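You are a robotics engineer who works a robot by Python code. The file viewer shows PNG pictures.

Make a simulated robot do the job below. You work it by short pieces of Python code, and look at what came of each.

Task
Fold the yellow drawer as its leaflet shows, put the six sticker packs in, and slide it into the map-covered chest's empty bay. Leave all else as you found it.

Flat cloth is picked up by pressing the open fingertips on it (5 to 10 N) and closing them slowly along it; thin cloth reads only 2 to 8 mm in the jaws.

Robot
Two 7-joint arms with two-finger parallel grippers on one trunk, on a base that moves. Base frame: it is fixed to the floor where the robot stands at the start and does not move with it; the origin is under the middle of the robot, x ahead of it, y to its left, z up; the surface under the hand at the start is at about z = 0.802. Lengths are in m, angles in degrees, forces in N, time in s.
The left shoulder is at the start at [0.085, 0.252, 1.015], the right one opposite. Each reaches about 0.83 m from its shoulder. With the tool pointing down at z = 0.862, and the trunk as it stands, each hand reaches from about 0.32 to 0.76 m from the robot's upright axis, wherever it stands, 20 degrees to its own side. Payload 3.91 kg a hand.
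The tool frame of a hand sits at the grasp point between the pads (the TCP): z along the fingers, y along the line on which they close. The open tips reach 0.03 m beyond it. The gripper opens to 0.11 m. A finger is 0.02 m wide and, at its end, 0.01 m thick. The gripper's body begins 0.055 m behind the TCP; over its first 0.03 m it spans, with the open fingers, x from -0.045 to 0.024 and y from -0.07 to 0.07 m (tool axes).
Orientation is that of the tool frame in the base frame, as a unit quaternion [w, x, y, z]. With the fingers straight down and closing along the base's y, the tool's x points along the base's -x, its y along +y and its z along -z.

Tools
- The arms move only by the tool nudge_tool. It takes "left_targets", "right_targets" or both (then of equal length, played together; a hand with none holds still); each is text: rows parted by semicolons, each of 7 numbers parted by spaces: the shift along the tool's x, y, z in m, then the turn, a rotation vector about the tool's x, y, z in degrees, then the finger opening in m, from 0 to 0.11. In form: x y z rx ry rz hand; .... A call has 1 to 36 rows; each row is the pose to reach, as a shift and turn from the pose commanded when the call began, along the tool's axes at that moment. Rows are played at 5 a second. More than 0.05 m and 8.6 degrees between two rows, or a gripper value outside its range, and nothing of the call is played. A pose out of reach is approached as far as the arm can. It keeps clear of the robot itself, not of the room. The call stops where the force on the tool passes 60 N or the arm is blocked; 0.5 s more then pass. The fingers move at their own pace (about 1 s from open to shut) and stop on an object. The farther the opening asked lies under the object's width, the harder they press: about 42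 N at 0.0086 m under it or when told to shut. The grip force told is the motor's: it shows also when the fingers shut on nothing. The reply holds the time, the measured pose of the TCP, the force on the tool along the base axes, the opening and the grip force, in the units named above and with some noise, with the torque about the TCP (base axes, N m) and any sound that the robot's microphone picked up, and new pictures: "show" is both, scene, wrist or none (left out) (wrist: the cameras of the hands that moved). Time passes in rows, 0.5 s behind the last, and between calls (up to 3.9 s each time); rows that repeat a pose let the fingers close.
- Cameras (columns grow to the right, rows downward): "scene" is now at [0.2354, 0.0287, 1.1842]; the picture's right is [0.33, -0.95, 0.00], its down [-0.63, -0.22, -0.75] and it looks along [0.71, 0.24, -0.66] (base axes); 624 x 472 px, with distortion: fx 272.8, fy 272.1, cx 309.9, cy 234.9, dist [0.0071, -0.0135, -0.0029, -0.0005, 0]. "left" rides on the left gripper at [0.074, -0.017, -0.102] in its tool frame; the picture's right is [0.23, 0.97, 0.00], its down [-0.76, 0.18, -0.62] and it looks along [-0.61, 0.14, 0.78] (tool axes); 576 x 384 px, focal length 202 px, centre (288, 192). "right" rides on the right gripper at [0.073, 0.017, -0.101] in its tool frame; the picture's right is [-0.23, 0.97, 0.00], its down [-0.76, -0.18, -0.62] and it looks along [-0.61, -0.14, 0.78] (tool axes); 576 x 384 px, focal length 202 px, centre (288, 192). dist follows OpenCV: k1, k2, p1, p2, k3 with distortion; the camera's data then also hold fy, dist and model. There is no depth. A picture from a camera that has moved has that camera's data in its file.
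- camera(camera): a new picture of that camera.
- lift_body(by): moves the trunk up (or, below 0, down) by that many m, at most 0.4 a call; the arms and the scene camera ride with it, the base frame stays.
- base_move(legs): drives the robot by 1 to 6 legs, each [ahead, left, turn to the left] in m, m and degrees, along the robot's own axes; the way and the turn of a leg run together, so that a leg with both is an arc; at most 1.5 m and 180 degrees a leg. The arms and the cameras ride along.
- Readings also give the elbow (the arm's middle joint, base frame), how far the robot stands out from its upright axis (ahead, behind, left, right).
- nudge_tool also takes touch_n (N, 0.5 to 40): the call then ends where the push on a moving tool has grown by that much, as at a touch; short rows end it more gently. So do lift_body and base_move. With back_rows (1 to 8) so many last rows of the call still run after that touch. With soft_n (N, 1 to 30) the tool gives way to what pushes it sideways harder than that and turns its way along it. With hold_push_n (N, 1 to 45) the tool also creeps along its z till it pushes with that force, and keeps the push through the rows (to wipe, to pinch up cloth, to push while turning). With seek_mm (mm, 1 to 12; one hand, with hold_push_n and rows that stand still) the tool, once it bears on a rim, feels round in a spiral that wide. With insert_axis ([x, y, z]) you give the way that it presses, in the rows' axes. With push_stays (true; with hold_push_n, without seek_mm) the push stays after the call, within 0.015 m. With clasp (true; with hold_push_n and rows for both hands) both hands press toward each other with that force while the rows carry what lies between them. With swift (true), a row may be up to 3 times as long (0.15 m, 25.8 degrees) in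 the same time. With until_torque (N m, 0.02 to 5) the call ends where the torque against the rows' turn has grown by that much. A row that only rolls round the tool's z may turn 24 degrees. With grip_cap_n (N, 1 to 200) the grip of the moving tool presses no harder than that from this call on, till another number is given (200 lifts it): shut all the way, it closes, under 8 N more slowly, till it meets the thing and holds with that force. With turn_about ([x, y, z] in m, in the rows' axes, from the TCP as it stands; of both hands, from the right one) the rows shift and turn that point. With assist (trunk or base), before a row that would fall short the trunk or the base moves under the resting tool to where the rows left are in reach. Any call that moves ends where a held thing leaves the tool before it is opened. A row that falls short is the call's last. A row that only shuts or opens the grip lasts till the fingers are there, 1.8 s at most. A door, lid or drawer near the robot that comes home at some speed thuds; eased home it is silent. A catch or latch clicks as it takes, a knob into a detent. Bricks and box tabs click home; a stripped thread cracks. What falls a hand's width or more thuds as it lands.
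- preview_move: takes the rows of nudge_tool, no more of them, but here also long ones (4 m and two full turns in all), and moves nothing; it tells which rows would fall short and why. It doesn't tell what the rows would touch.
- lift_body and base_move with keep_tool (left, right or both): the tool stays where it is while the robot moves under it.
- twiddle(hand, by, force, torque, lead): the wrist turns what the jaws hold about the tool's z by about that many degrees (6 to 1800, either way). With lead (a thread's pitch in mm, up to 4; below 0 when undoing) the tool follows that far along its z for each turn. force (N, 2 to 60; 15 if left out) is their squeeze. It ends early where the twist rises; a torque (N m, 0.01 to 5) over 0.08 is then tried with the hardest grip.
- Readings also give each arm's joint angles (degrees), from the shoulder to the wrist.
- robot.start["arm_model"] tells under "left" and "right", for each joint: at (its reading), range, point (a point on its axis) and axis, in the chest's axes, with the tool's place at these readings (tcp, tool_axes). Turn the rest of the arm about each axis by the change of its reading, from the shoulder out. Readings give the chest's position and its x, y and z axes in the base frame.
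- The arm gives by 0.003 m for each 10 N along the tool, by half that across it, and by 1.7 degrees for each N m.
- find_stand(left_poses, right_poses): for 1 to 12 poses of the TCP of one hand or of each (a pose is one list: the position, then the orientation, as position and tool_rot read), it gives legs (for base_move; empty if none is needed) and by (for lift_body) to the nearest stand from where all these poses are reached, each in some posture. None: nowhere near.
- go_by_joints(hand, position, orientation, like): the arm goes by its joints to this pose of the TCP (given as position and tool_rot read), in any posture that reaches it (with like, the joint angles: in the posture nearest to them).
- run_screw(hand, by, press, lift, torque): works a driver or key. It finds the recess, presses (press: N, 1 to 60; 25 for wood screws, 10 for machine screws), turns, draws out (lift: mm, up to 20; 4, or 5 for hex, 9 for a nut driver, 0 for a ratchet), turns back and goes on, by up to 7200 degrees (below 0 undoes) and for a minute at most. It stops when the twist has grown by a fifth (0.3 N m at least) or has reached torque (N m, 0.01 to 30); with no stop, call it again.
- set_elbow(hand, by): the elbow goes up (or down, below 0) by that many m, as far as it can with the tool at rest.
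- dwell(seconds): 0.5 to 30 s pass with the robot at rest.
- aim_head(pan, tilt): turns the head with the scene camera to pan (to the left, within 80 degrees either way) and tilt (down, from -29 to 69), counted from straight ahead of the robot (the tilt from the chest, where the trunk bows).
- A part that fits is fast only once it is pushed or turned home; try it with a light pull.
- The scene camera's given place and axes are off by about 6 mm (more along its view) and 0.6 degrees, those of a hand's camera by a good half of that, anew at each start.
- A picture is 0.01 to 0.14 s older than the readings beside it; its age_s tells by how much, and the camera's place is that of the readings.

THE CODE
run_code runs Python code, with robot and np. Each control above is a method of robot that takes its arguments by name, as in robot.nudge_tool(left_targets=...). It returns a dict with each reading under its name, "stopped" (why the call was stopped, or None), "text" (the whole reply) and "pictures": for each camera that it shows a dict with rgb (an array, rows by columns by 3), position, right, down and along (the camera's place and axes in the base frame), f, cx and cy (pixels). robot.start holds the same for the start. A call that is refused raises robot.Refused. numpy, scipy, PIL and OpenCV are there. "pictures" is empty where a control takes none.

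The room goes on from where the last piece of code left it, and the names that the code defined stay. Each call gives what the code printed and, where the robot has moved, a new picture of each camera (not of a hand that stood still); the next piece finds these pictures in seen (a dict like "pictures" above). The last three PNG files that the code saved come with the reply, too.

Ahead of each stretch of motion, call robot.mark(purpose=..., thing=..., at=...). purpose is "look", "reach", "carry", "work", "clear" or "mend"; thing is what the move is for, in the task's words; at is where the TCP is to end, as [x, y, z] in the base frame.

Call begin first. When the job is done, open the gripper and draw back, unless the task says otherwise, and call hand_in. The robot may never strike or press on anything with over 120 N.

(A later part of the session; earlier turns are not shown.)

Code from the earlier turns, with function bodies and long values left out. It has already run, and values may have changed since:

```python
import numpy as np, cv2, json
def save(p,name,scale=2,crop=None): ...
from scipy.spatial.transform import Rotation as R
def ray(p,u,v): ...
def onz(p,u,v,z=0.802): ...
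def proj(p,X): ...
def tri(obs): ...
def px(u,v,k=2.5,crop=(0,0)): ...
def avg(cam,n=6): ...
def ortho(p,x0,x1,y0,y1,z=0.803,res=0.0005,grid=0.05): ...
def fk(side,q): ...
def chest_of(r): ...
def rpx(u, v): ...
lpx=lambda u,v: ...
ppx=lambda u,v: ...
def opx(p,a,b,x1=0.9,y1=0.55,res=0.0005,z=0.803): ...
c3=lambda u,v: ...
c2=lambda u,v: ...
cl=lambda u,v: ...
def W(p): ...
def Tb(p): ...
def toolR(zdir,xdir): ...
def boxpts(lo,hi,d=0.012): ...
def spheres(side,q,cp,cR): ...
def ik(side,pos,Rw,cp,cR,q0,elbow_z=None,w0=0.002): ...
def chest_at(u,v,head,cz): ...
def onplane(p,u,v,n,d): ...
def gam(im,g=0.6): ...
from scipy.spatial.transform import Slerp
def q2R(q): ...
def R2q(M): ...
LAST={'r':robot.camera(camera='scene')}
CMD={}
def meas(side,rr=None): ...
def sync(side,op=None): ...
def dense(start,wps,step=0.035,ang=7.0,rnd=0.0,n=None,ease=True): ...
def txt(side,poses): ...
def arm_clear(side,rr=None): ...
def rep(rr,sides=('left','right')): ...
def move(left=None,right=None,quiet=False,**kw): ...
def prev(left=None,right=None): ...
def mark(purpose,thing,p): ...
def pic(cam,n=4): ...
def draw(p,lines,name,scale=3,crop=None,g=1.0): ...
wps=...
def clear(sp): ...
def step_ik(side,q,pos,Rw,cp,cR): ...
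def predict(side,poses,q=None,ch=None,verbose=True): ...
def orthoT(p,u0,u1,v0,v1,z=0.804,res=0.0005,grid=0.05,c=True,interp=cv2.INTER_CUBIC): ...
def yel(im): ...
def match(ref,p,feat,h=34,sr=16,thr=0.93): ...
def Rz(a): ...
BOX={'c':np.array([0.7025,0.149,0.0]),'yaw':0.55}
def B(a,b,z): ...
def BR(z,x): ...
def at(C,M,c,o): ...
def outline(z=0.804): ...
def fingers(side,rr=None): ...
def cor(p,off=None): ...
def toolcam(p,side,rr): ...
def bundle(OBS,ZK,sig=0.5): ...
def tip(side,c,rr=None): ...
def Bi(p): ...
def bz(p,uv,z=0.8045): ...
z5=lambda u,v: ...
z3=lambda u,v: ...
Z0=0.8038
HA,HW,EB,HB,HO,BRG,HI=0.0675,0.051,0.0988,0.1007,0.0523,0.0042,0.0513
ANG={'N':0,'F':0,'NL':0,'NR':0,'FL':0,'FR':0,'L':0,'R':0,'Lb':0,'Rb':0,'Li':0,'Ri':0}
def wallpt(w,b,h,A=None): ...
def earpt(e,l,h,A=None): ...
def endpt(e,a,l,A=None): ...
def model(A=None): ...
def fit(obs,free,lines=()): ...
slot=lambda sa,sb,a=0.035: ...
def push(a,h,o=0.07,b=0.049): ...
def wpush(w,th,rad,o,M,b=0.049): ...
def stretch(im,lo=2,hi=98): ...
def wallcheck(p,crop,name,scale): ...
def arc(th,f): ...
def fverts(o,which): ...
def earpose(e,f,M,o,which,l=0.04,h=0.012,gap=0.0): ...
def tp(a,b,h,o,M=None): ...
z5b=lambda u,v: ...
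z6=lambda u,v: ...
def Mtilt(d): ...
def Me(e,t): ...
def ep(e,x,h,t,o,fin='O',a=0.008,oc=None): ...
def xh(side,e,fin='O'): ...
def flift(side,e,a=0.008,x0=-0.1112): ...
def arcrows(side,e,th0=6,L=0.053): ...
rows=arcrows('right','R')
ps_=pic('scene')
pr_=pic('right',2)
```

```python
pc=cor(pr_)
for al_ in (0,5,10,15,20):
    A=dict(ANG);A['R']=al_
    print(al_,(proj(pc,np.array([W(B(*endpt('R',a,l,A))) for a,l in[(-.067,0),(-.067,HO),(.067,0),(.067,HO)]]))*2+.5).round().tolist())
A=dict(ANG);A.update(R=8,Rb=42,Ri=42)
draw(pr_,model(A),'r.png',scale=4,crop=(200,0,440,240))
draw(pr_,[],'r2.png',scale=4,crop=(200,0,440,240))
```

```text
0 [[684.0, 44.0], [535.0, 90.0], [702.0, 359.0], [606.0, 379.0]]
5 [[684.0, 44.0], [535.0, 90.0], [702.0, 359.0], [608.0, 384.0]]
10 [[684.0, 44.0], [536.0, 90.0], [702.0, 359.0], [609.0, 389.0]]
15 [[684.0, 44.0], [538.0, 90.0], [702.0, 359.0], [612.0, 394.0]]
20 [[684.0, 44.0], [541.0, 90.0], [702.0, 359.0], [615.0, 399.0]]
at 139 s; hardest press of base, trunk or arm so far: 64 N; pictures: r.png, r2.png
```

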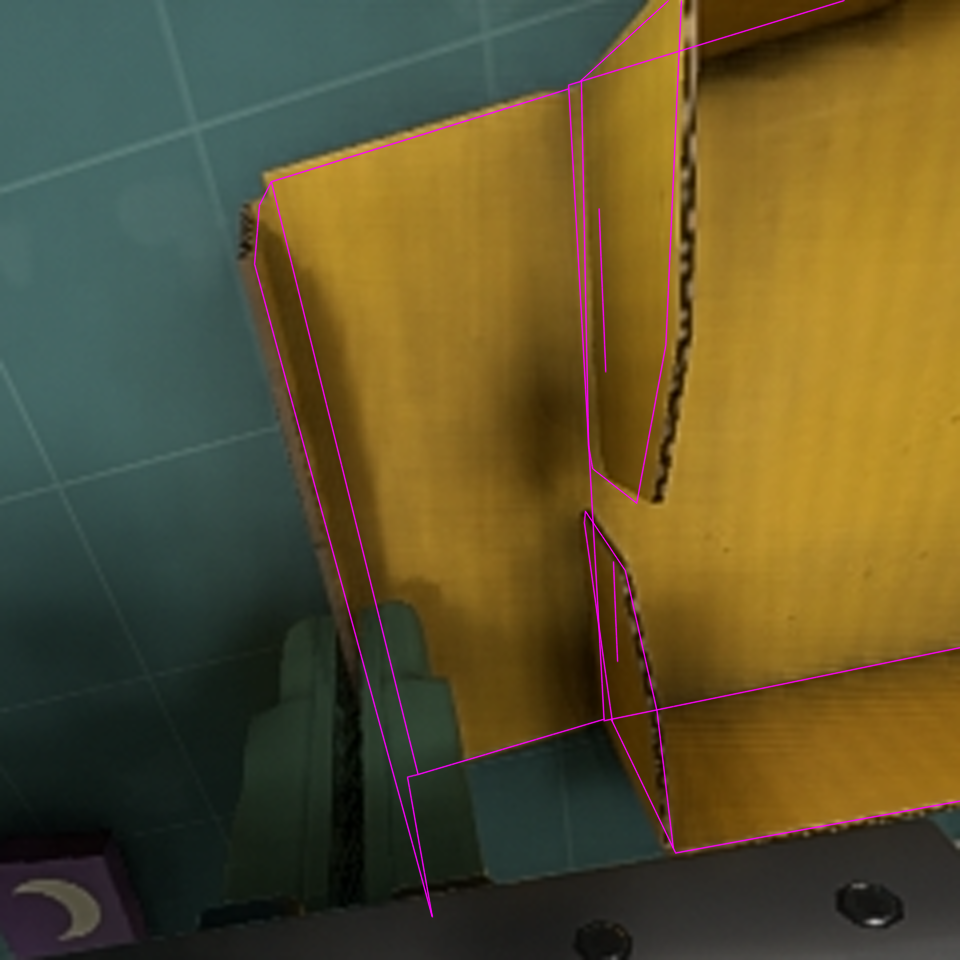

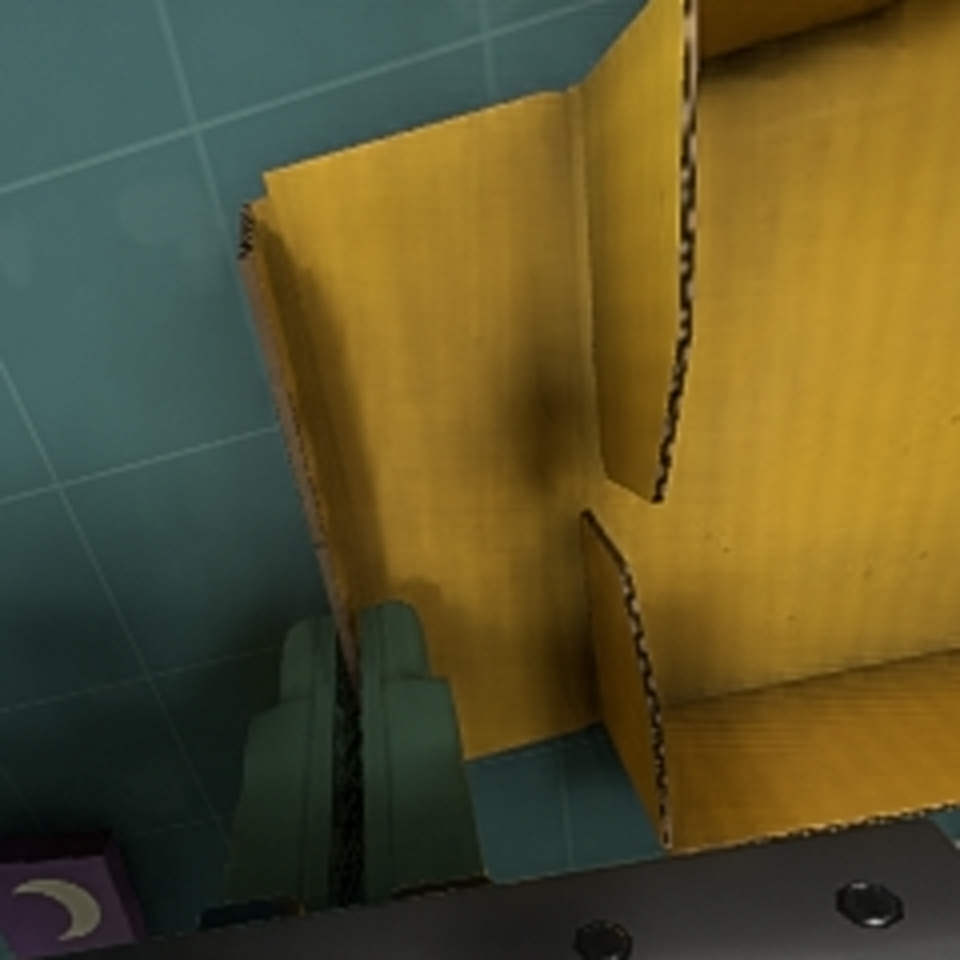

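```python
def swing(side,e,a0=9,a1=88,r_=0.053,n=10):
    sb=1 if e=='L' else -1;inw=Rz(BOX['yaw'])@np.array([0,-sb,0]);p,M,o=CMD[side];T0=p+M@[0,0,.03];rows=[];t0=np.radians(a0)
    sl=Slerp([0,1],R.from_matrix([M,Me(e,-2)]))
    w=np.ones(n);w[0]=.4;w[1]=.8;w[-1]=.4;w[-2]=.8
    for s in np.cumsum(w)/w.sum():
        s=min(s,1);t=np.radians(a0+(a1-a0)*s);rows.append(at(T0+inw*r_*(np.cos(t0)-np.cos(t))+[0,0,r_*(np.sin(t)-np.sin(t0))],sl(s).as_matrix(),(0,0,.03),0.0))
    return rows
CMD['right']=(CMD['right'][0],CMD['right'][1],0.0)
rows=swing('right','R');predict('right',rows)
mark('work','yellow drawer: right end wall',rows[-1][0])
rr=move(right=rows)
print(xh('right','R'),xh('right','R','I'))
ANG.update(R=88,Rb=2,Ri=2)
pr_=pic('right');draw(pr_,model(),'r.png',scale=3,crop=(130,0,480,260))
ps_=pic('scene');draw(ps_,model(),'s.png',scale=5,crop=(240,200,460,340))
```

```text
pred right [ 112.   24. -118.   86.  -84.   67. -121.] elbow [ 0.54  -0.166  1.231] err 0.0001 {'leaf': 0.083, 'chest': 0.063, 'blue': 0.278, 'other': 0.423, 'wall': 0.078, 'side': 0.193, 'table': 0.115}
t 141.3 stopped: None
  right p [0.7123 0.0512 0.9193] z [ 0.    -0.036 -0.999] x [-1.     0.01  -0.001] F [ 0.5 -1.1  9. ] T [-0.13  0.28 -0.27] open 0.001 g 41.8
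     q [112.2, 24.3, -118.0, 85.9, -83.6, 66.7, -120.4] elbow [ 0.542 -0.168  1.236] {'leaf': 0.107, 'chest': 0.126, 'blue': 0.279, 'other': 0.422, 'wall': 0.078, 'side': 0.233, 'table': 0.161}
  >> left_still pressing with: 20
  >> right joints allow a turn about the tool's z of: [300.0, -50.0]
  >> hardest press of base, trunk or arm so far: 64 N
  >> stops so far: 2
[-0.001   0.0855  0.0099] [0.     0.0855 0.0099]
at 141 s; hardest press of base, trunk or arm so far: 64 N; pictures: scene, right, r.png, s.png
```

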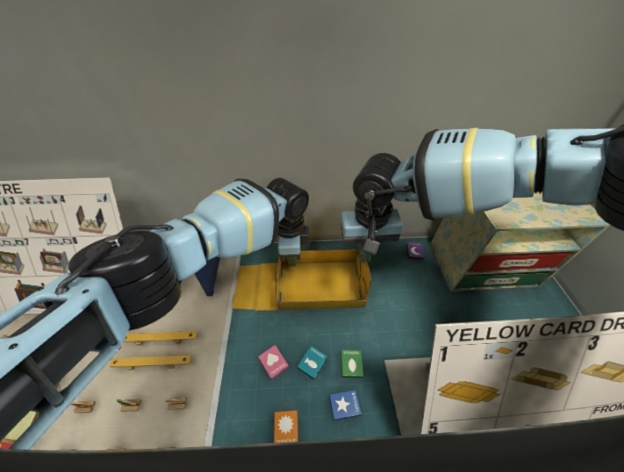

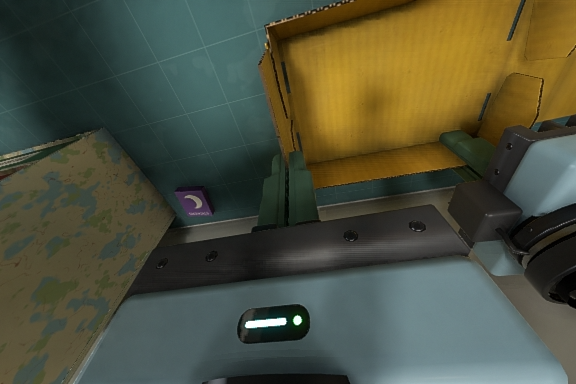

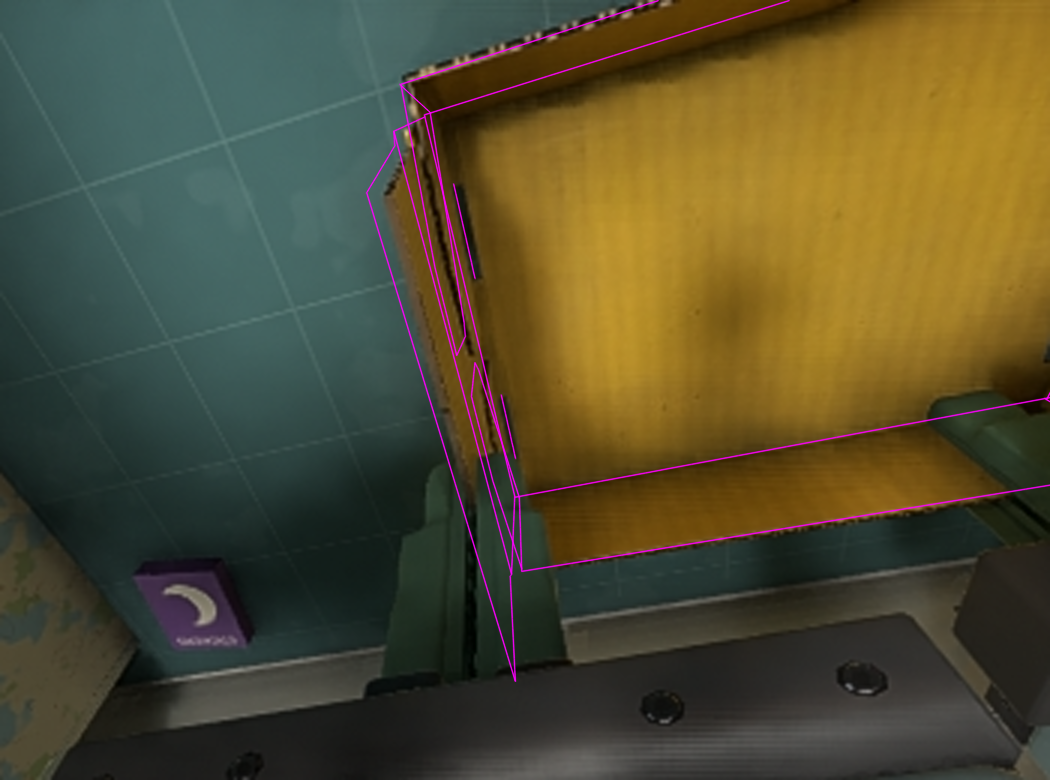

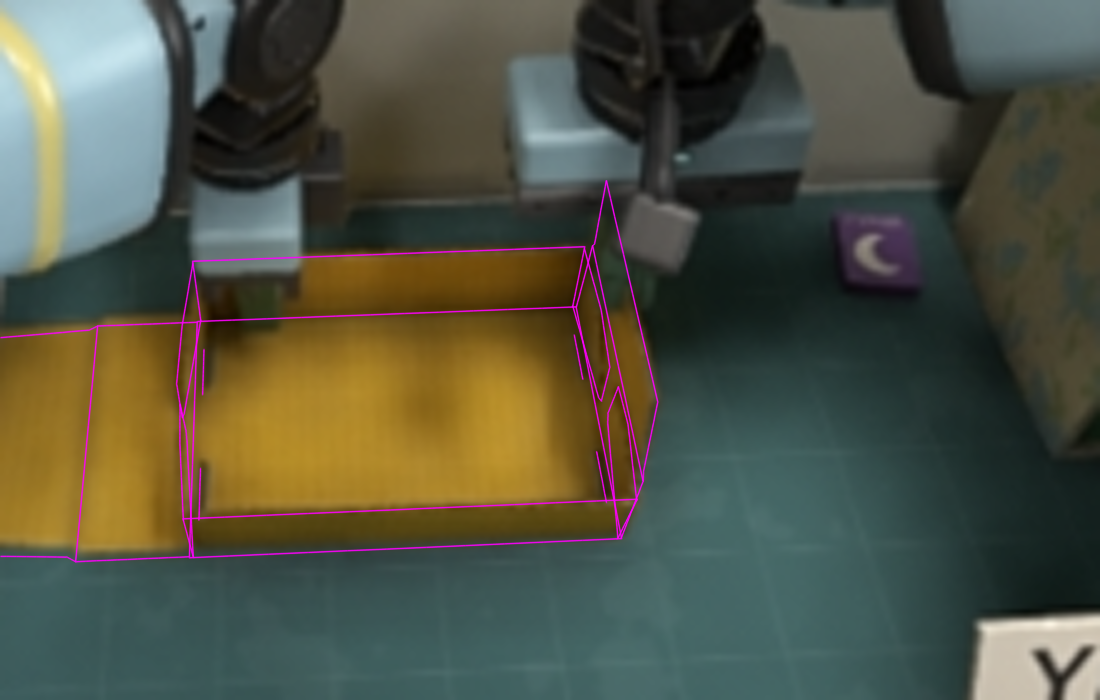

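```python
def cp_(e,x,h,t,o,a=0.008):
    sb=1 if e=='L' else -1;return at(B(a,sb*(HB-x),Z0+h),Me(e,t),(0,0,0.03),o)
s=CMD['right']
r1=[cp_('R',-0.001,0.086,-2,0.014),cp_('R',-0.001,0.088,-1,0.014)]
wps=[cp_('R',-0.004,0.110,2,0.014),cp_('R',-0.02,0.117,5,0.012),cp_('R',-0.07,0.108,12,0.008)]
rows=r1+dense(r1[-1],wps,step=0.018,ang=5,rnd=0.005)
for p,M,o in rows:
    O=Bi(p+M@[0,-o/2,.03]);I=Bi(p+M@[0,o/2,.03]);print(round(HB+O[1],4),round(O[2]-Z0,4),'|',round(HB+I[1],4),round(I[2]-Z0,4),round(o,4))
predict('right',rows)
predict('right',rows+dense(rows[-1],[cp_('R',-0.09,0.065,12,0.008)]));
```

```text
-0.008 0.0862 | 0.006 0.0858 0.014
-0.008 0.0881 | 0.006 0.0879 0.014
-0.009 0.0952 | 0.005 0.0952 0.014
-0.0123 0.1083 | 0.0017 0.1088 0.014
-0.0224 0.1146 | -0.01 0.1155 0.0125
-0.035 0.1146 | -0.0238 0.1159 0.0112
-0.048 0.1121 | -0.0379 0.1135 0.0102
-0.0609 0.1096 | -0.052 0.1112 0.0091
-0.07 0.1079 | -0.0619 0.1095 0.0083
-0.0739 0.1072 | -0.0661 0.1088 0.008
pred right [ 112.   42. -113.   91.  -77.   62. -137.] elbow [ 0.49  -0.256  1.23 ] err 0.0001 {'leaf': 0.105, 'chest': 0.045, 'blue': 0.279, 'other': 0.423, 'wall': 0.08, 'side': 0.142, 'table': 0.161}
pred right [ 107.   43. -115.   88.  -78.   58. -141.] elbow [ 0.488 -0.259  1.209] err 0.0001 {'leaf': 0.082, 'chest': 0.025, 'blue': 0.279, 'other': 0.423, 'wall': 0.08, 'side': 0.139, 'table': 0.131}
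at 141 s; hardest press of base, trunk or arm so far: 64 N; pictures: none, as the robot has not moved
```

```python
wps=[cp_('R',-0.004,0.110,2,0.014),cp_('R',-0.02,0.117,5,0.014),cp_('R',-0.058,0.108,10,0.014)]
rows=r1+dense(r1[-1],wps,step=0.018,ang=5,rnd=0.005)
mark('reach','yellow drawer: right inner wall',rows[-1][0])
rr=move(right=rows,grip_cap_n=200)
print(xh('right','R'),xh('right','R','I'))
ANG.update(R=47,Rb=22,Ri=22)
pr_=pic('right');draw(pr_,model(),'r.png',scale=3,crop=(130,0,480,260))
ps_=pic('scene');draw(ps_,model(),'s.png',scale=5,crop=(240,200,460,340))
```

```text
t 143.5 stopped: None
  right p [ 0.709  -0.0136  0.9427] z [ 0.003  0.177 -0.984] x [-1.     0.002 -0.003] F [0.3 0.2 0.2] T [-0.01 -0.01  0.01] open 0.0136 g 0.2
     q [111.8, 40.5, -113.0, 91.5, -79.0, 62.7, -133.4] elbow [ 0.5   -0.249  1.23 ] {'leaf': 0.105, 'chest': 0.059, 'blue': 0.367, 'other': 0.507, 'wall': 0.081, 'side': 0.151, 'table': 0.178}
  >> left_still pressing with: 20
  >> right joints allow a turn about the tool's z of: [310.0, -40.0]
  >> hardest press of base, trunk or arm so far: 64 N
  >> stops so far: 2
[-0.0656  0.1082  0.0067] [-0.0522  0.1106  0.0067]
at 144 s; hardest press of base, trunk or arm so far: 64 N; pictures: scene, right, r.png, s.png
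```

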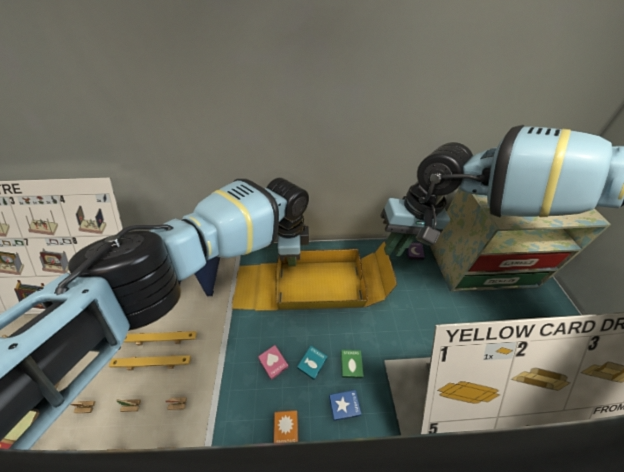

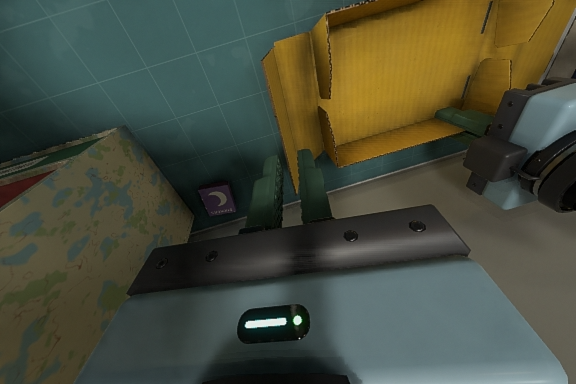

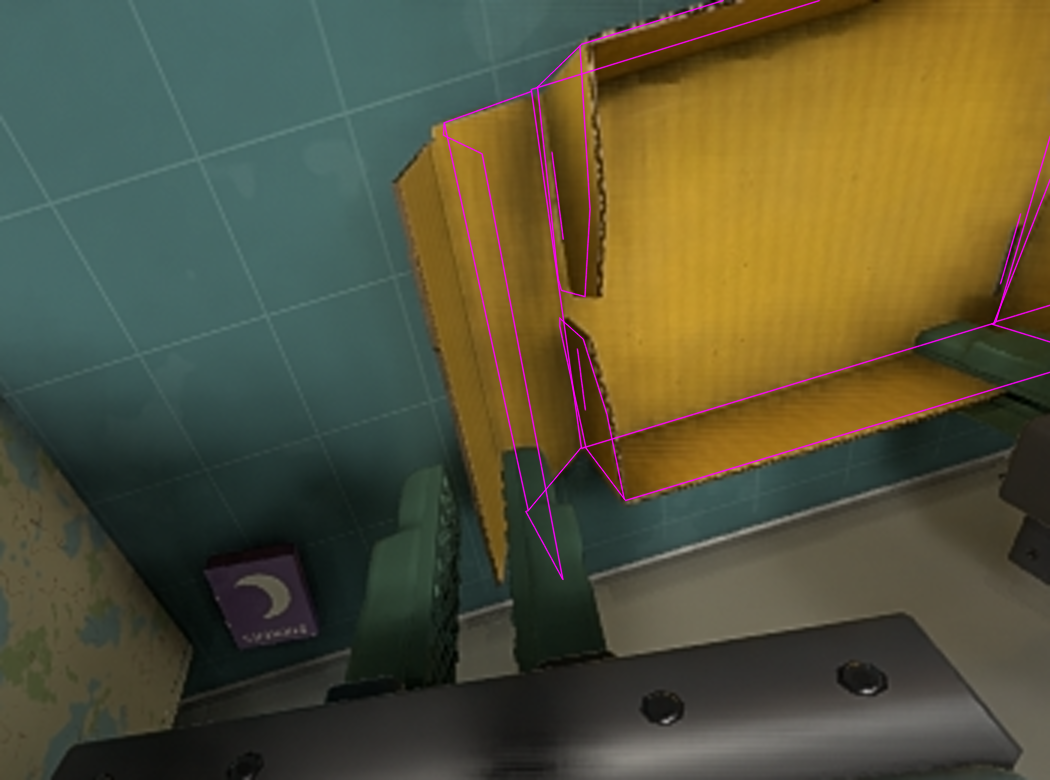

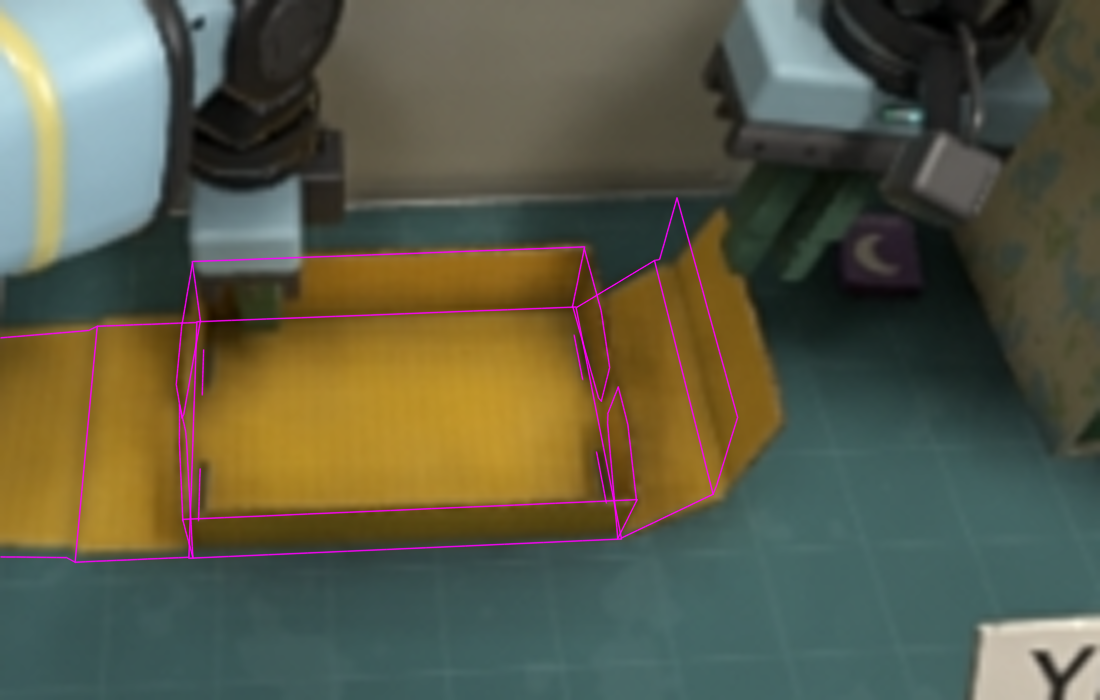

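```python
T_=HO+BRG+HI
cr=(130,0);cs=(240,200)
obs=[(pr_,px(394,181,3,cr),lambda:endpt('R',-.0615,T_)),(pr_,px(498,584,3,cr),lambda:endpt('R',.0615,T_)),(pr_,px(433,127,3,cr),lambda:endpt('R',-.067,HO)),
     (ps_,px(724,209,5,cs),lambda:endpt('R',.0615,T_)),(ps_,px(782,428,5,cs),lambda:endpt('R',-.0615,T_)),(ps_,px(720,499,5,cs),lambda:endpt('R',-.067,HO))]
ANG.update(R=40,Rb=12,Ri=12)
fit(obs,['R','Ri'])
for l in (HO,T_): q_=endpt('R',0,l);print(HB+q_[1],q_[2]-Z0)
def show_rows(rows,e):
    sb=1 if e=='L' else -1
    for p,M,o in rows:
        O=Bi(p+M@[0,sb*o/2,.03]);I=Bi(p+M@[0,-sb*o/2,.03]);print('O %.4f %.4f | I %.4f %.4f | o %.4f tilt %.1f'%(HB-sb*O[1],O[2]-Z0,HB-sb*I[1],I[2]-Z0,o,np.degrees(np.arcsin(-sb*M[1,2]))))
```

```text
{'R': 41.7, 'Ri': 19.1} res [-1.4 -0.7  1.1  0.4 -0.7 -0.4 -1.6 -1.  -0.1 -1.  -0.3 -0.4]
-0.03904646616359399 0.03479458981128114
-0.05670381532011963 0.08718504914852787
at 144 s; hardest press of base, trunk or arm so far: 64 N; pictures: none, as the robot has not moved
```

```python
def ip(e,x,h,t,o,oc=None,a=0.008): return ep(e,x,h,t,o,'I',a=a,oc=oc)
def foldrows(side,e,xs=-0.076):
    wps=[ip(e,xs+0.002,0.098,11,0.014),ip(e,xs,0.074,12,0.014),ip(e,xs+0.02,0.069,13,0.018),ip(e,-0.025,0.074,15,0.036),ip(e,0.006,0.074,15,0.05),ip(e,0.024,0.066,15,0.05)]
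    A_=dense(CMD[side],wps,step=0.013,ang=5,rnd=0.004)
    B_=dense(A_[-1],[ip(e,0.031,0.055,15,0.046),ip(e,0.032,0.044,13,0.038),ip(e,0.028,0.034,9,0.031)],step=0.005,ang=3,rnd=0.002,ease=False)
    return A_,B_
A_,B_=foldrows('right','R');show_rows(A_+B_,'R');predict('right',A_+B_)
mark('work','yellow drawer: right inner wall',B_[-1][0])
rr=move(right=A_)
pa_=pic('right',2);draw(pa_,[],'r0.png',scale=3,crop=(130,0,480,260))
print(xh('right','R'),xh('right','R','I'))
```

```text
O -0.0700 0.1042 | I -0.0562 0.1067 | o 0.0140 tilt 10.2
O -0.0803 0.0991 | I -0.0665 0.1017 | o 0.0140 tilt 10.7
O -0.0876 0.0919 | I -0.0739 0.0946 | o 0.0140 tilt 11.1
O -0.0889 0.0806 | I -0.0752 0.0834 | o 0.0140 tilt 11.6
O -0.0870 0.0709 | I -0.0729 0.0739 | o 0.0145 tilt 12.1
O -0.0776 0.0666 | I -0.0610 0.0703 | o 0.0170 tilt 12.8
O -0.0690 0.0650 | I -0.0458 0.0706 | o 0.0239 tilt 13.7
O -0.0615 0.0646 | I -0.0289 0.0732 | o 0.0337 tilt 14.7
O -0.0533 0.0633 | I -0.0136 0.0740 | o 0.0412 tilt 15.0
O -0.0450 0.0615 | I 0.0013 0.0739 | o 0.0479 tilt 15.0
O -0.0350 0.0578 | I 0.0133 0.0707 | o 0.0500 tilt 15.0
O -0.0275 0.0545 | I 0.0208 0.0674 | o 0.0500 tilt 15.0
O -0.0243 0.0531 | I 0.0240 0.0660 | o 0.0500 tilt 15.0
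O -0.0207 0.0497 | I 0.0263 0.0623 | o 0.0487 tilt 15.0
O -0.0170 0.0464 | I 0.0287 0.0586 | o 0.0473 tilt 15.0
O -0.0134 0.0430 | I 0.0309 0.0548 | o 0.0459 tilt 15.0
O -0.0097 0.0398 | I 0.0315 0.0501 | o 0.0425 tilt 14.1
O -0.0062 0.0364 | I 0.0318 0.0454 | o 0.0390 tilt 13.3
O -0.0041 0.0329 | I 0.0304 0.0398 | o 0.0351 tilt 11.4
O -0.0026 0.0292 | I 0.0280 0.0340 | o 0.0310 tilt 9.0
pred right [ 104.   28. -116.   84.  -83.   56. -127.] elbow [ 0.533 -0.182  1.191] err 0.0001 {'leaf': 0.069, 'chest': 0.033, 'blue': 0.279, 'other': 0.43, 'wall': 0.08, 'side': 0.14, 'table': 0.101}
t 146.9 stopped: None
  right p [0.71   0.0424 0.8948] z [ 0.002  0.264 -0.965] x [-1.    -0.002 -0.003] F [ 0.9  0.2 -0.1] T [ 0.05  0.03 -0.01] open 0.0499 g 0.1
     q [105.0, 34.3, -112.2, 87.5, -79.6, 54.9, -131.9] elbow [ 0.519 -0.217  1.197] {'leaf': 0.077, 'chest': 0.067, 'blue': 0.31, 'other': 0.457, 'wall': 0.081, 'side': 0.182, 'table': 0.125}
  >> left_still pressing with: 20
  >> right joints allow a turn about the tool's z of: [320.0, -40.0]
  >> hardest press of base, trunk or arm so far: 64 N
  >> stops so far: 2
[-0.0244  0.0555  0.0077] [0.0237 0.0686 0.0076]
at 147 s; hardest press of base, trunk or arm so far: 64 N; pictures: scene, right, r0.png
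```

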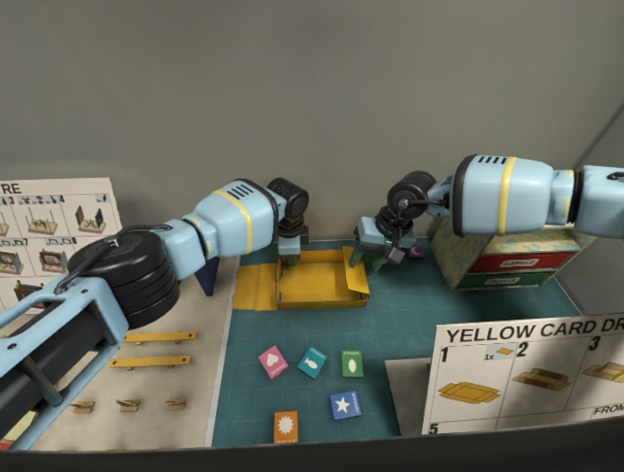

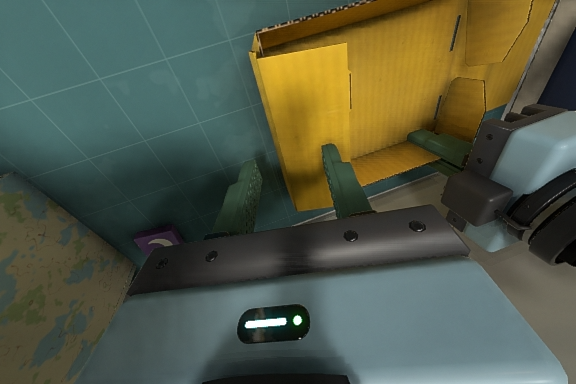

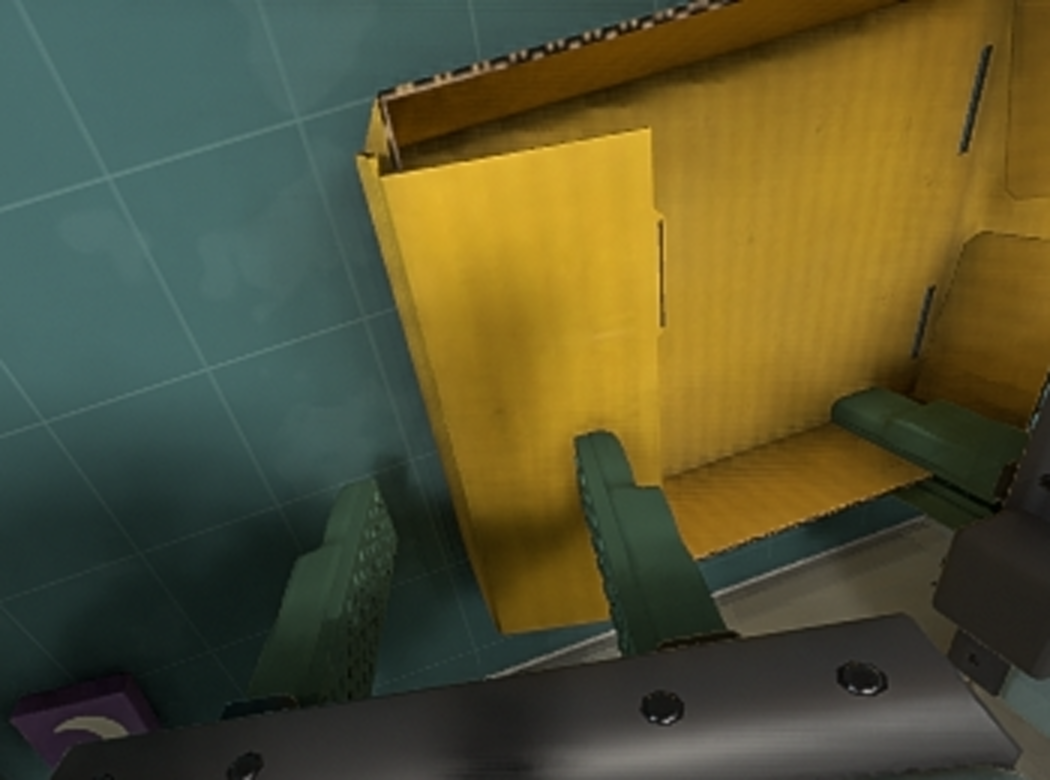

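```python
print(CMD['right'][0],meas('right')[0])
sync('right',0.05)
e='R'
B_=dense(CMD['right'],[ip(e,0.031,0.055,15,0.046),ip(e,0.032,0.044,13,0.038),ip(e,0.028,0.034,9,0.031),ip(e,0.022,0.025,5,0.024)],step=0.005,ang=3,rnd=0.002,ease=False)
rr=move(right=B_,touch_n=12)
print(xh('right','R'),xh('right','R','I'))
pr_=pic('right');draw(pr_,[],'r.png',scale=3,crop=(130,0,480,260))
ps_=pic('scene');draw(ps_,[],'s.png',scale=5,crop=(240,200,460,340))
```

```text
[0.7104 0.0427 0.8923] [0.71   0.0424 0.8948]
t 149.5 stopped: stopped in row 9 (right hand): the force on the tool changed by as much as was asked; the commanded pose now lies on the row's line, as far along as the tool got
  right p [0.7111 0.056  0.8658] z [ 0.004  0.132 -0.991] x [-1.     0.006 -0.003] F [ 0.4 -2.   0.2] T [-0.03  0.08 -0.03] open 0.0255 g 6.4
     q [104.9, 26.8, -116.9, 83.4, -83.3, 56.2, -125.7] elbow [ 0.538 -0.18   1.196] {'leaf': 0.075, 'chest': 0.08, 'blue': 0.278, 'other': 0.429, 'wall': 0.079, 'side': 0.221, 'table': 0.104}
  >> left_still pressing with: 20
  >> right joints allow a turn about the tool's z of: [310.0, -40.0]
  >> hardest press of base, trunk or arm so far: 64 N
  >> stops so far: 2
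  >> stopped in row 9 (right hand): the force on the tool changed by as much as was asked; the commanded pose now lies on the row's line, as far along as the tool got
[-0.0034  0.0306  0.0087] [0.0219 0.0339 0.0088]
at 150 s; hardest press of base, trunk or arm so far: 64 N; pictures: scene, right, r.png, s.png
```

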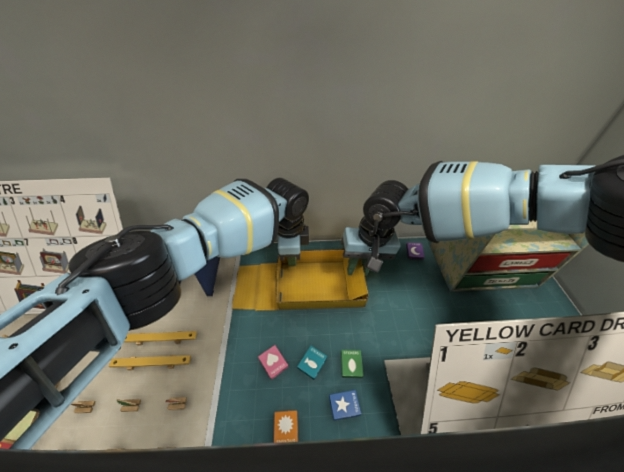

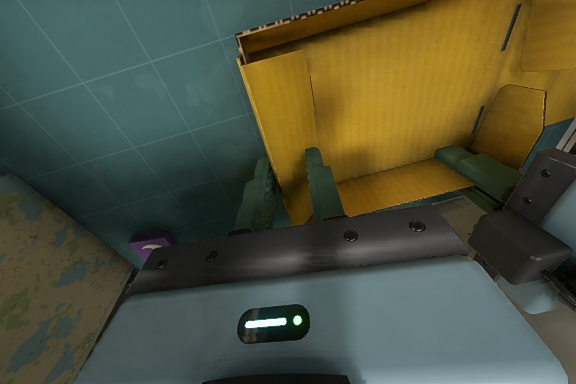

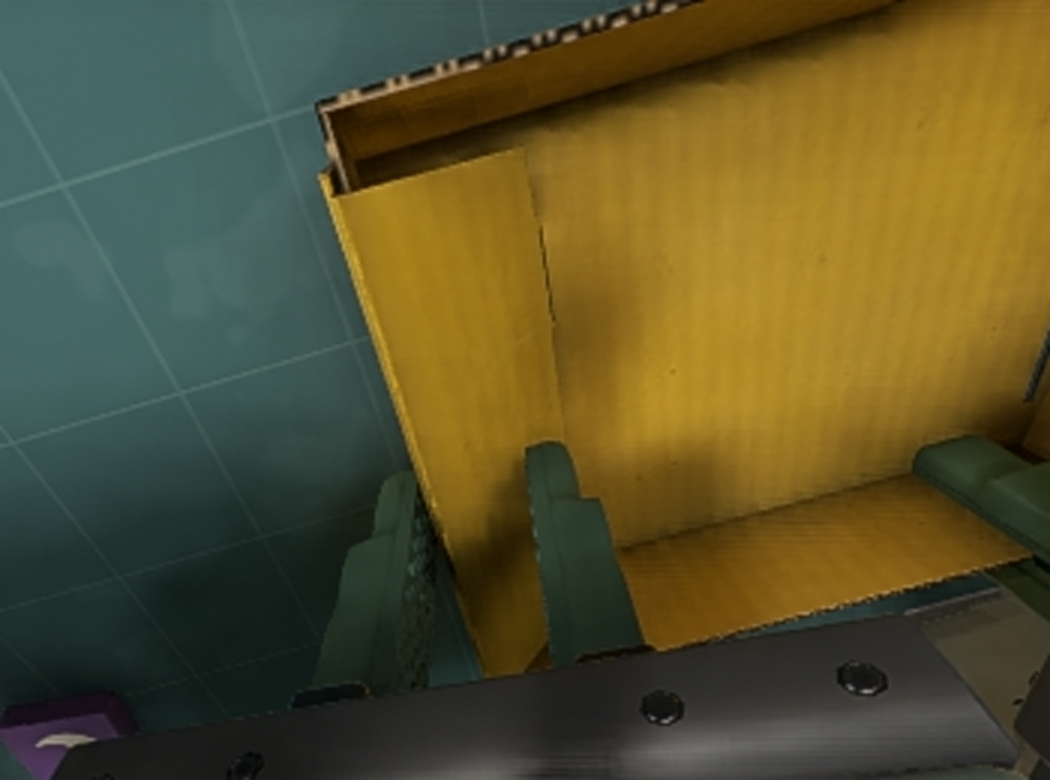

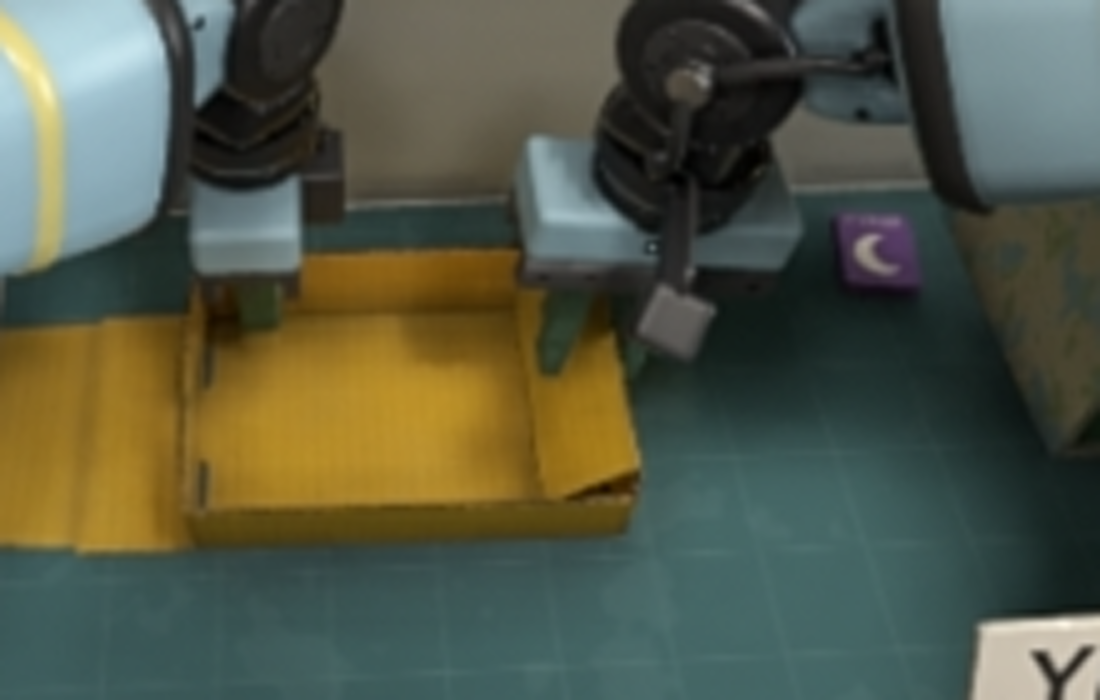

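```python
def pinchrows(e,xo=-0.003):
    return [ep(e,xo-0.0005,0.027,5,0.0235),ep(e,xo-0.0005,0.023,3,0.0205),ep(e,xo,0.0195,1,0.0175),ep(e,xo,0.018,0,0.014),ep(e,xo,0.018,0,0.0105),ep(e,xo+0.0005,0.018,0,0.007),ep(e,xo+0.001,0.018,0,0.0055,oc=0.0),ep(e,xo+0.001,0.018,0,0.0055,oc=0.0)]
rows=pinchrows('R');show_rows(rows,'R')
rr=move(right=rows)
print(xh('right','R'),xh('right','R','I'));rep(rr,['left'])
pr_=pic('right');draw(pr_,[],'r.png',scale=3,crop=(130,0,480,260))
ps_=pic('scene');draw(ps_,[],'s.png',scale=5,crop=(240,200,460,340))
```

```text
O -0.0035 0.0270 | I 0.0199 0.0290 | o 0.0235 tilt 5.0
O -0.0035 0.0230 | I 0.0170 0.0241 | o 0.0205 tilt 3.0
O -0.0030 0.0195 | I 0.0145 0.0198 | o 0.0175 tilt 1.0
O -0.0030 0.0180 | I 0.0110 0.0180 | o 0.0140 tilt 0.0
O -0.0030 0.0180 | I 0.0075 0.0180 | o 0.0105 tilt 0.0
O -0.0025 0.0180 | I 0.0045 0.0180 | o 0.0070 tilt 0.0
O 0.0008 0.0180 | I 0.0008 0.0180 | o 0.0000 tilt 0.0
O 0.0008 0.0180 | I 0.0008 0.0180 | o 0.0000 tilt 0.0
t 151.4 stopped: None
  right p [0.711  0.0516 0.8589] z [ 0.002 -0.002 -1.   ] x [-1.     0.004 -0.002] F [-0.8 -8.3 18.8] T [-0.07 -0.03 -0.16] open 0.0062 g 20.2
     q [105.7, 22.8, -119.7, 81.4, -86.0, 60.5, -122.2] elbow [ 0.546 -0.158  1.198] {'leaf': 0.078, 'chest': 0.094, 'blue': 0.27, 'other': 0.423, 'wall': 0.079, 'side': 0.241, 'table': 0.102}
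  >> left_still pressing with: 20
  >> right joints allow a turn about the tool's z of: [300.0, -50.0]
  >> hardest press of base, trunk or arm so far: 64 N
  >> stops so far: 2
[-0.0022  0.0251  0.0087] [0.004  0.0251 0.0087]
t 151.4 stopped: None
  left p [0.771  0.218  0.8345] z [ 0.003 -0.003 -1.   ] x [ 0.008  1.    -0.003] F [ 0.3  1.  18.8] T [ 0.07  0.05 -0.21] open 0.0012 g 41.5
     q [85.6, -3.2, -86.7, 38.8, 73.4, -76.5, -47.0] elbow [0.536 0.404 1.1  ] {'leaf': 0.264, 'chest': 0.335, 'blue': 0.079, 'other': 0.214, 'wall': -0.011, 'side': 0.627, 'table': 0.076}
  >> left_still pressing with: 20
  >> right joints allow a turn about the tool's z of: [300.0, -50.0]
  >> hardest press of base, trunk or arm so far: 64 N
  >> stops so far: 2
at 152 s; hardest press of base, trunk or arm so far: 64 N; pictures: scene, right, r.png, s.png
```

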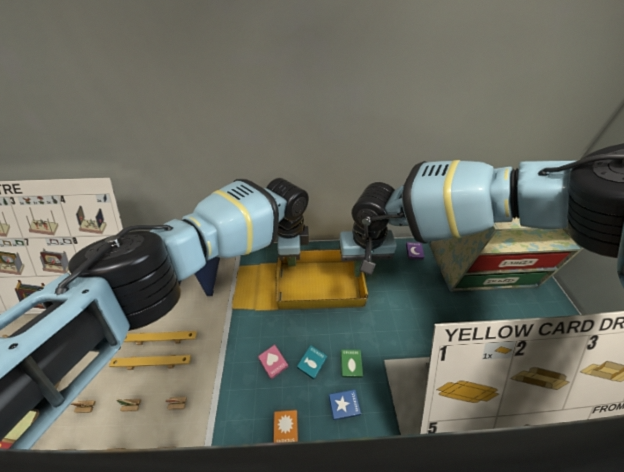

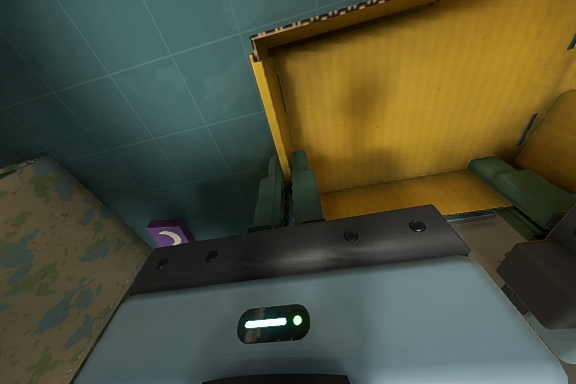

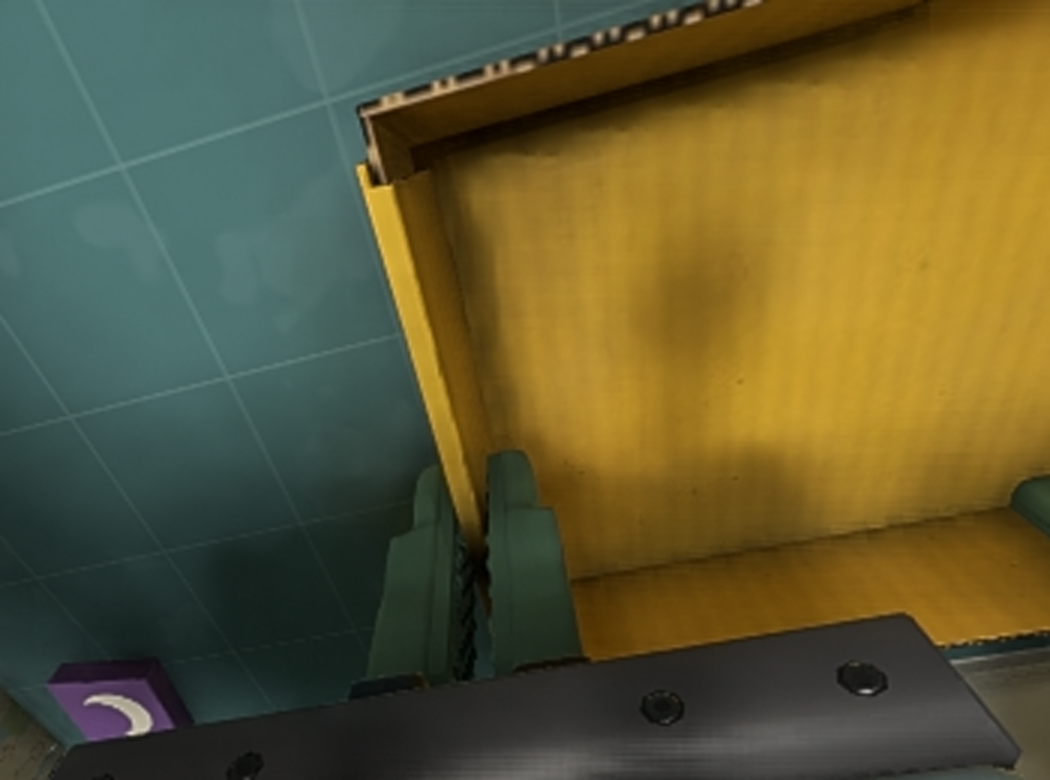

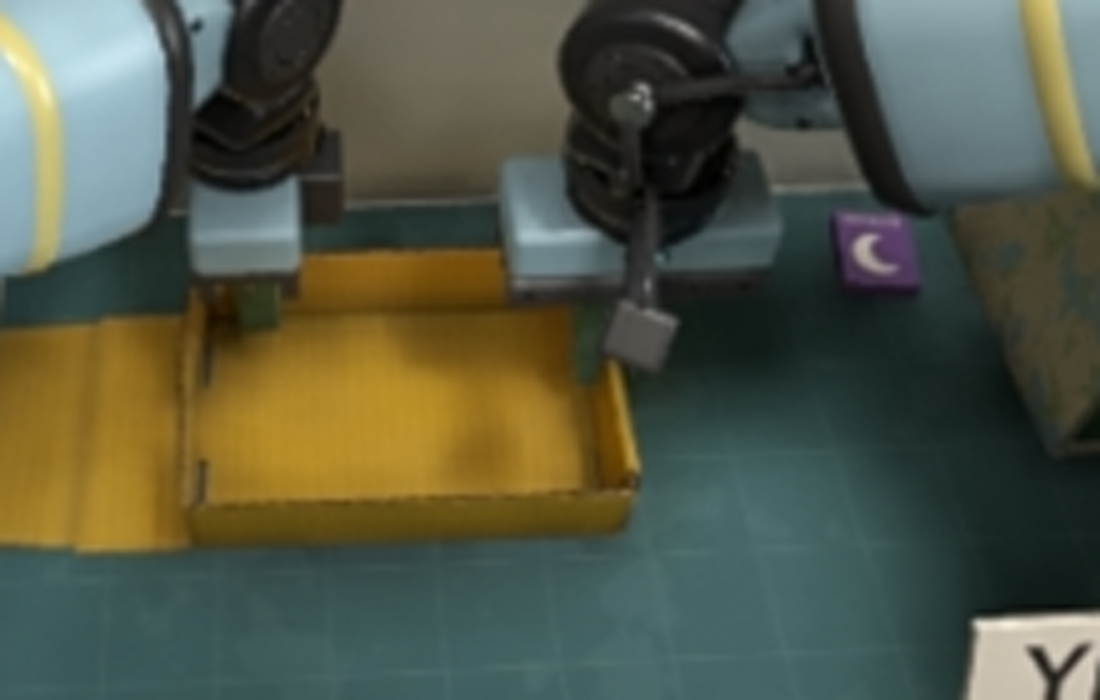

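```python
print(LAST['r']['text'])
rr=robot.dwell(seconds=0.5);LAST['r']=rr;rep(rr)
pr_=pic('right',6);draw(pr_,[],'r.png',scale=6,crop=(220,10,380,190),g=0.7)
ANG.update(R=90,Rb=90,Ri=90,N=86)
draw(pr_,model(),'r2.png',scale=6,crop=(220,10,380,190),g=0.7)
```

```text
time: 151.4
left_position: [0.751, 0.2791, 0.8345]
left_tool_rot: [0.002, 0.681, 0.732, 0.0]
left_contact_force: [0.2, 1.0, 18.8]
left_still pressing with: 20
left_ft_torque: [0.07, 0.06, -0.21]
left_opening: 0.0012
left_grasp_force: 41.5
left_joint angles: [85.6, -3.2, -86.7, 38.8, 73.4, -76.5, -47.0]
left_elbow: [0.5022, 0.4461, 1.1005]
right_position: [0.7046, 0.1085, 0.8589]
right_tool_rot: [0.001, -0.038, 0.999, -0.001]
right_contact_force: [-0.1, -8.3, 18.8]
right_ft_torque: [-0.07, -0.04, -0.16]
right_opening: 0.0062
right_grasp_force: 20.2
right_joint angles: [105.7, 22.8, -119.7, 81.4, -86.0, 60.5, -122.2]
right_elbow: [0.557, -0.1135, 1.1977]
right joints allow a turn about the tool's z of: [300.0, -50.0]
trunk travel left (down, up): [-0.473, 0.041]
robot x, y, heading: [0.1741, 0.2159, 4.5]
stands out: [0.634, 0.28, 0.31, 0.437]
chest position: [0.1898, 0.2163, 1.2243]
chest axes: [[0.9561, 0.0752, -0.2832], [-0.0783, 0.9969, 0.0004], [0.2823, 0.0218, 0.9591]]
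head pan, tilt: [-3.0, 48.1]
hardest press of base, trunk or arm so far: 64 N
stops so far: 2
t 152.6 stopped: None
  left p [0.771  0.2181 0.8345] z [-0.    -0.003 -1.   ] x [ 0.008  1.    -0.003] F [-0.7  3.9 21.4] T [-0.04 -0.01 -0.23] open 0.0012 g 41.8
     q [85.6, -3.3, -86.7, 38.7, 73.4, -76.5, -47.0] elbow [0.536 0.404 1.1  ] {'leaf': 0.263, 'chest': 0.335, 'blue': 0.08, 'other': 0.214, 'wall': -0.011, 'side': 0.627, 'table': 0.076}
  right p [0.7111 0.0513 0.8589] z [ 0.002 -0.01  -1.   ] x [-1.     0.004 -0.002] F [ 1.2 -9.3 15.8] T [-0.03  0.1  -0.17] open 0.0049 g 41.8
     q [105.7, 22.7, -119.8, 81.3, -86.1, 60.6, -122.0] elbow [ 0.543 -0.158  1.201] {'leaf': 0.078, 'chest': 0.094, 'blue': 0.27, 'other': 0.423, 'wall': 0.079, 'side': 0.242, 'table': 0.101}
  >> left_mean force: [-0.31, 2.31, 18.85]
  >> left_still pressing with: 20
  >> right_mean force: [0.4, -8.79, 16.54]
  >> hardest press of base, trunk or arm so far: 64 N
  >> stops so far: 2
at 153 s; hardest press of base, trunk or arm so far: 64 N; pictures: scene, r.png, r2.png
```

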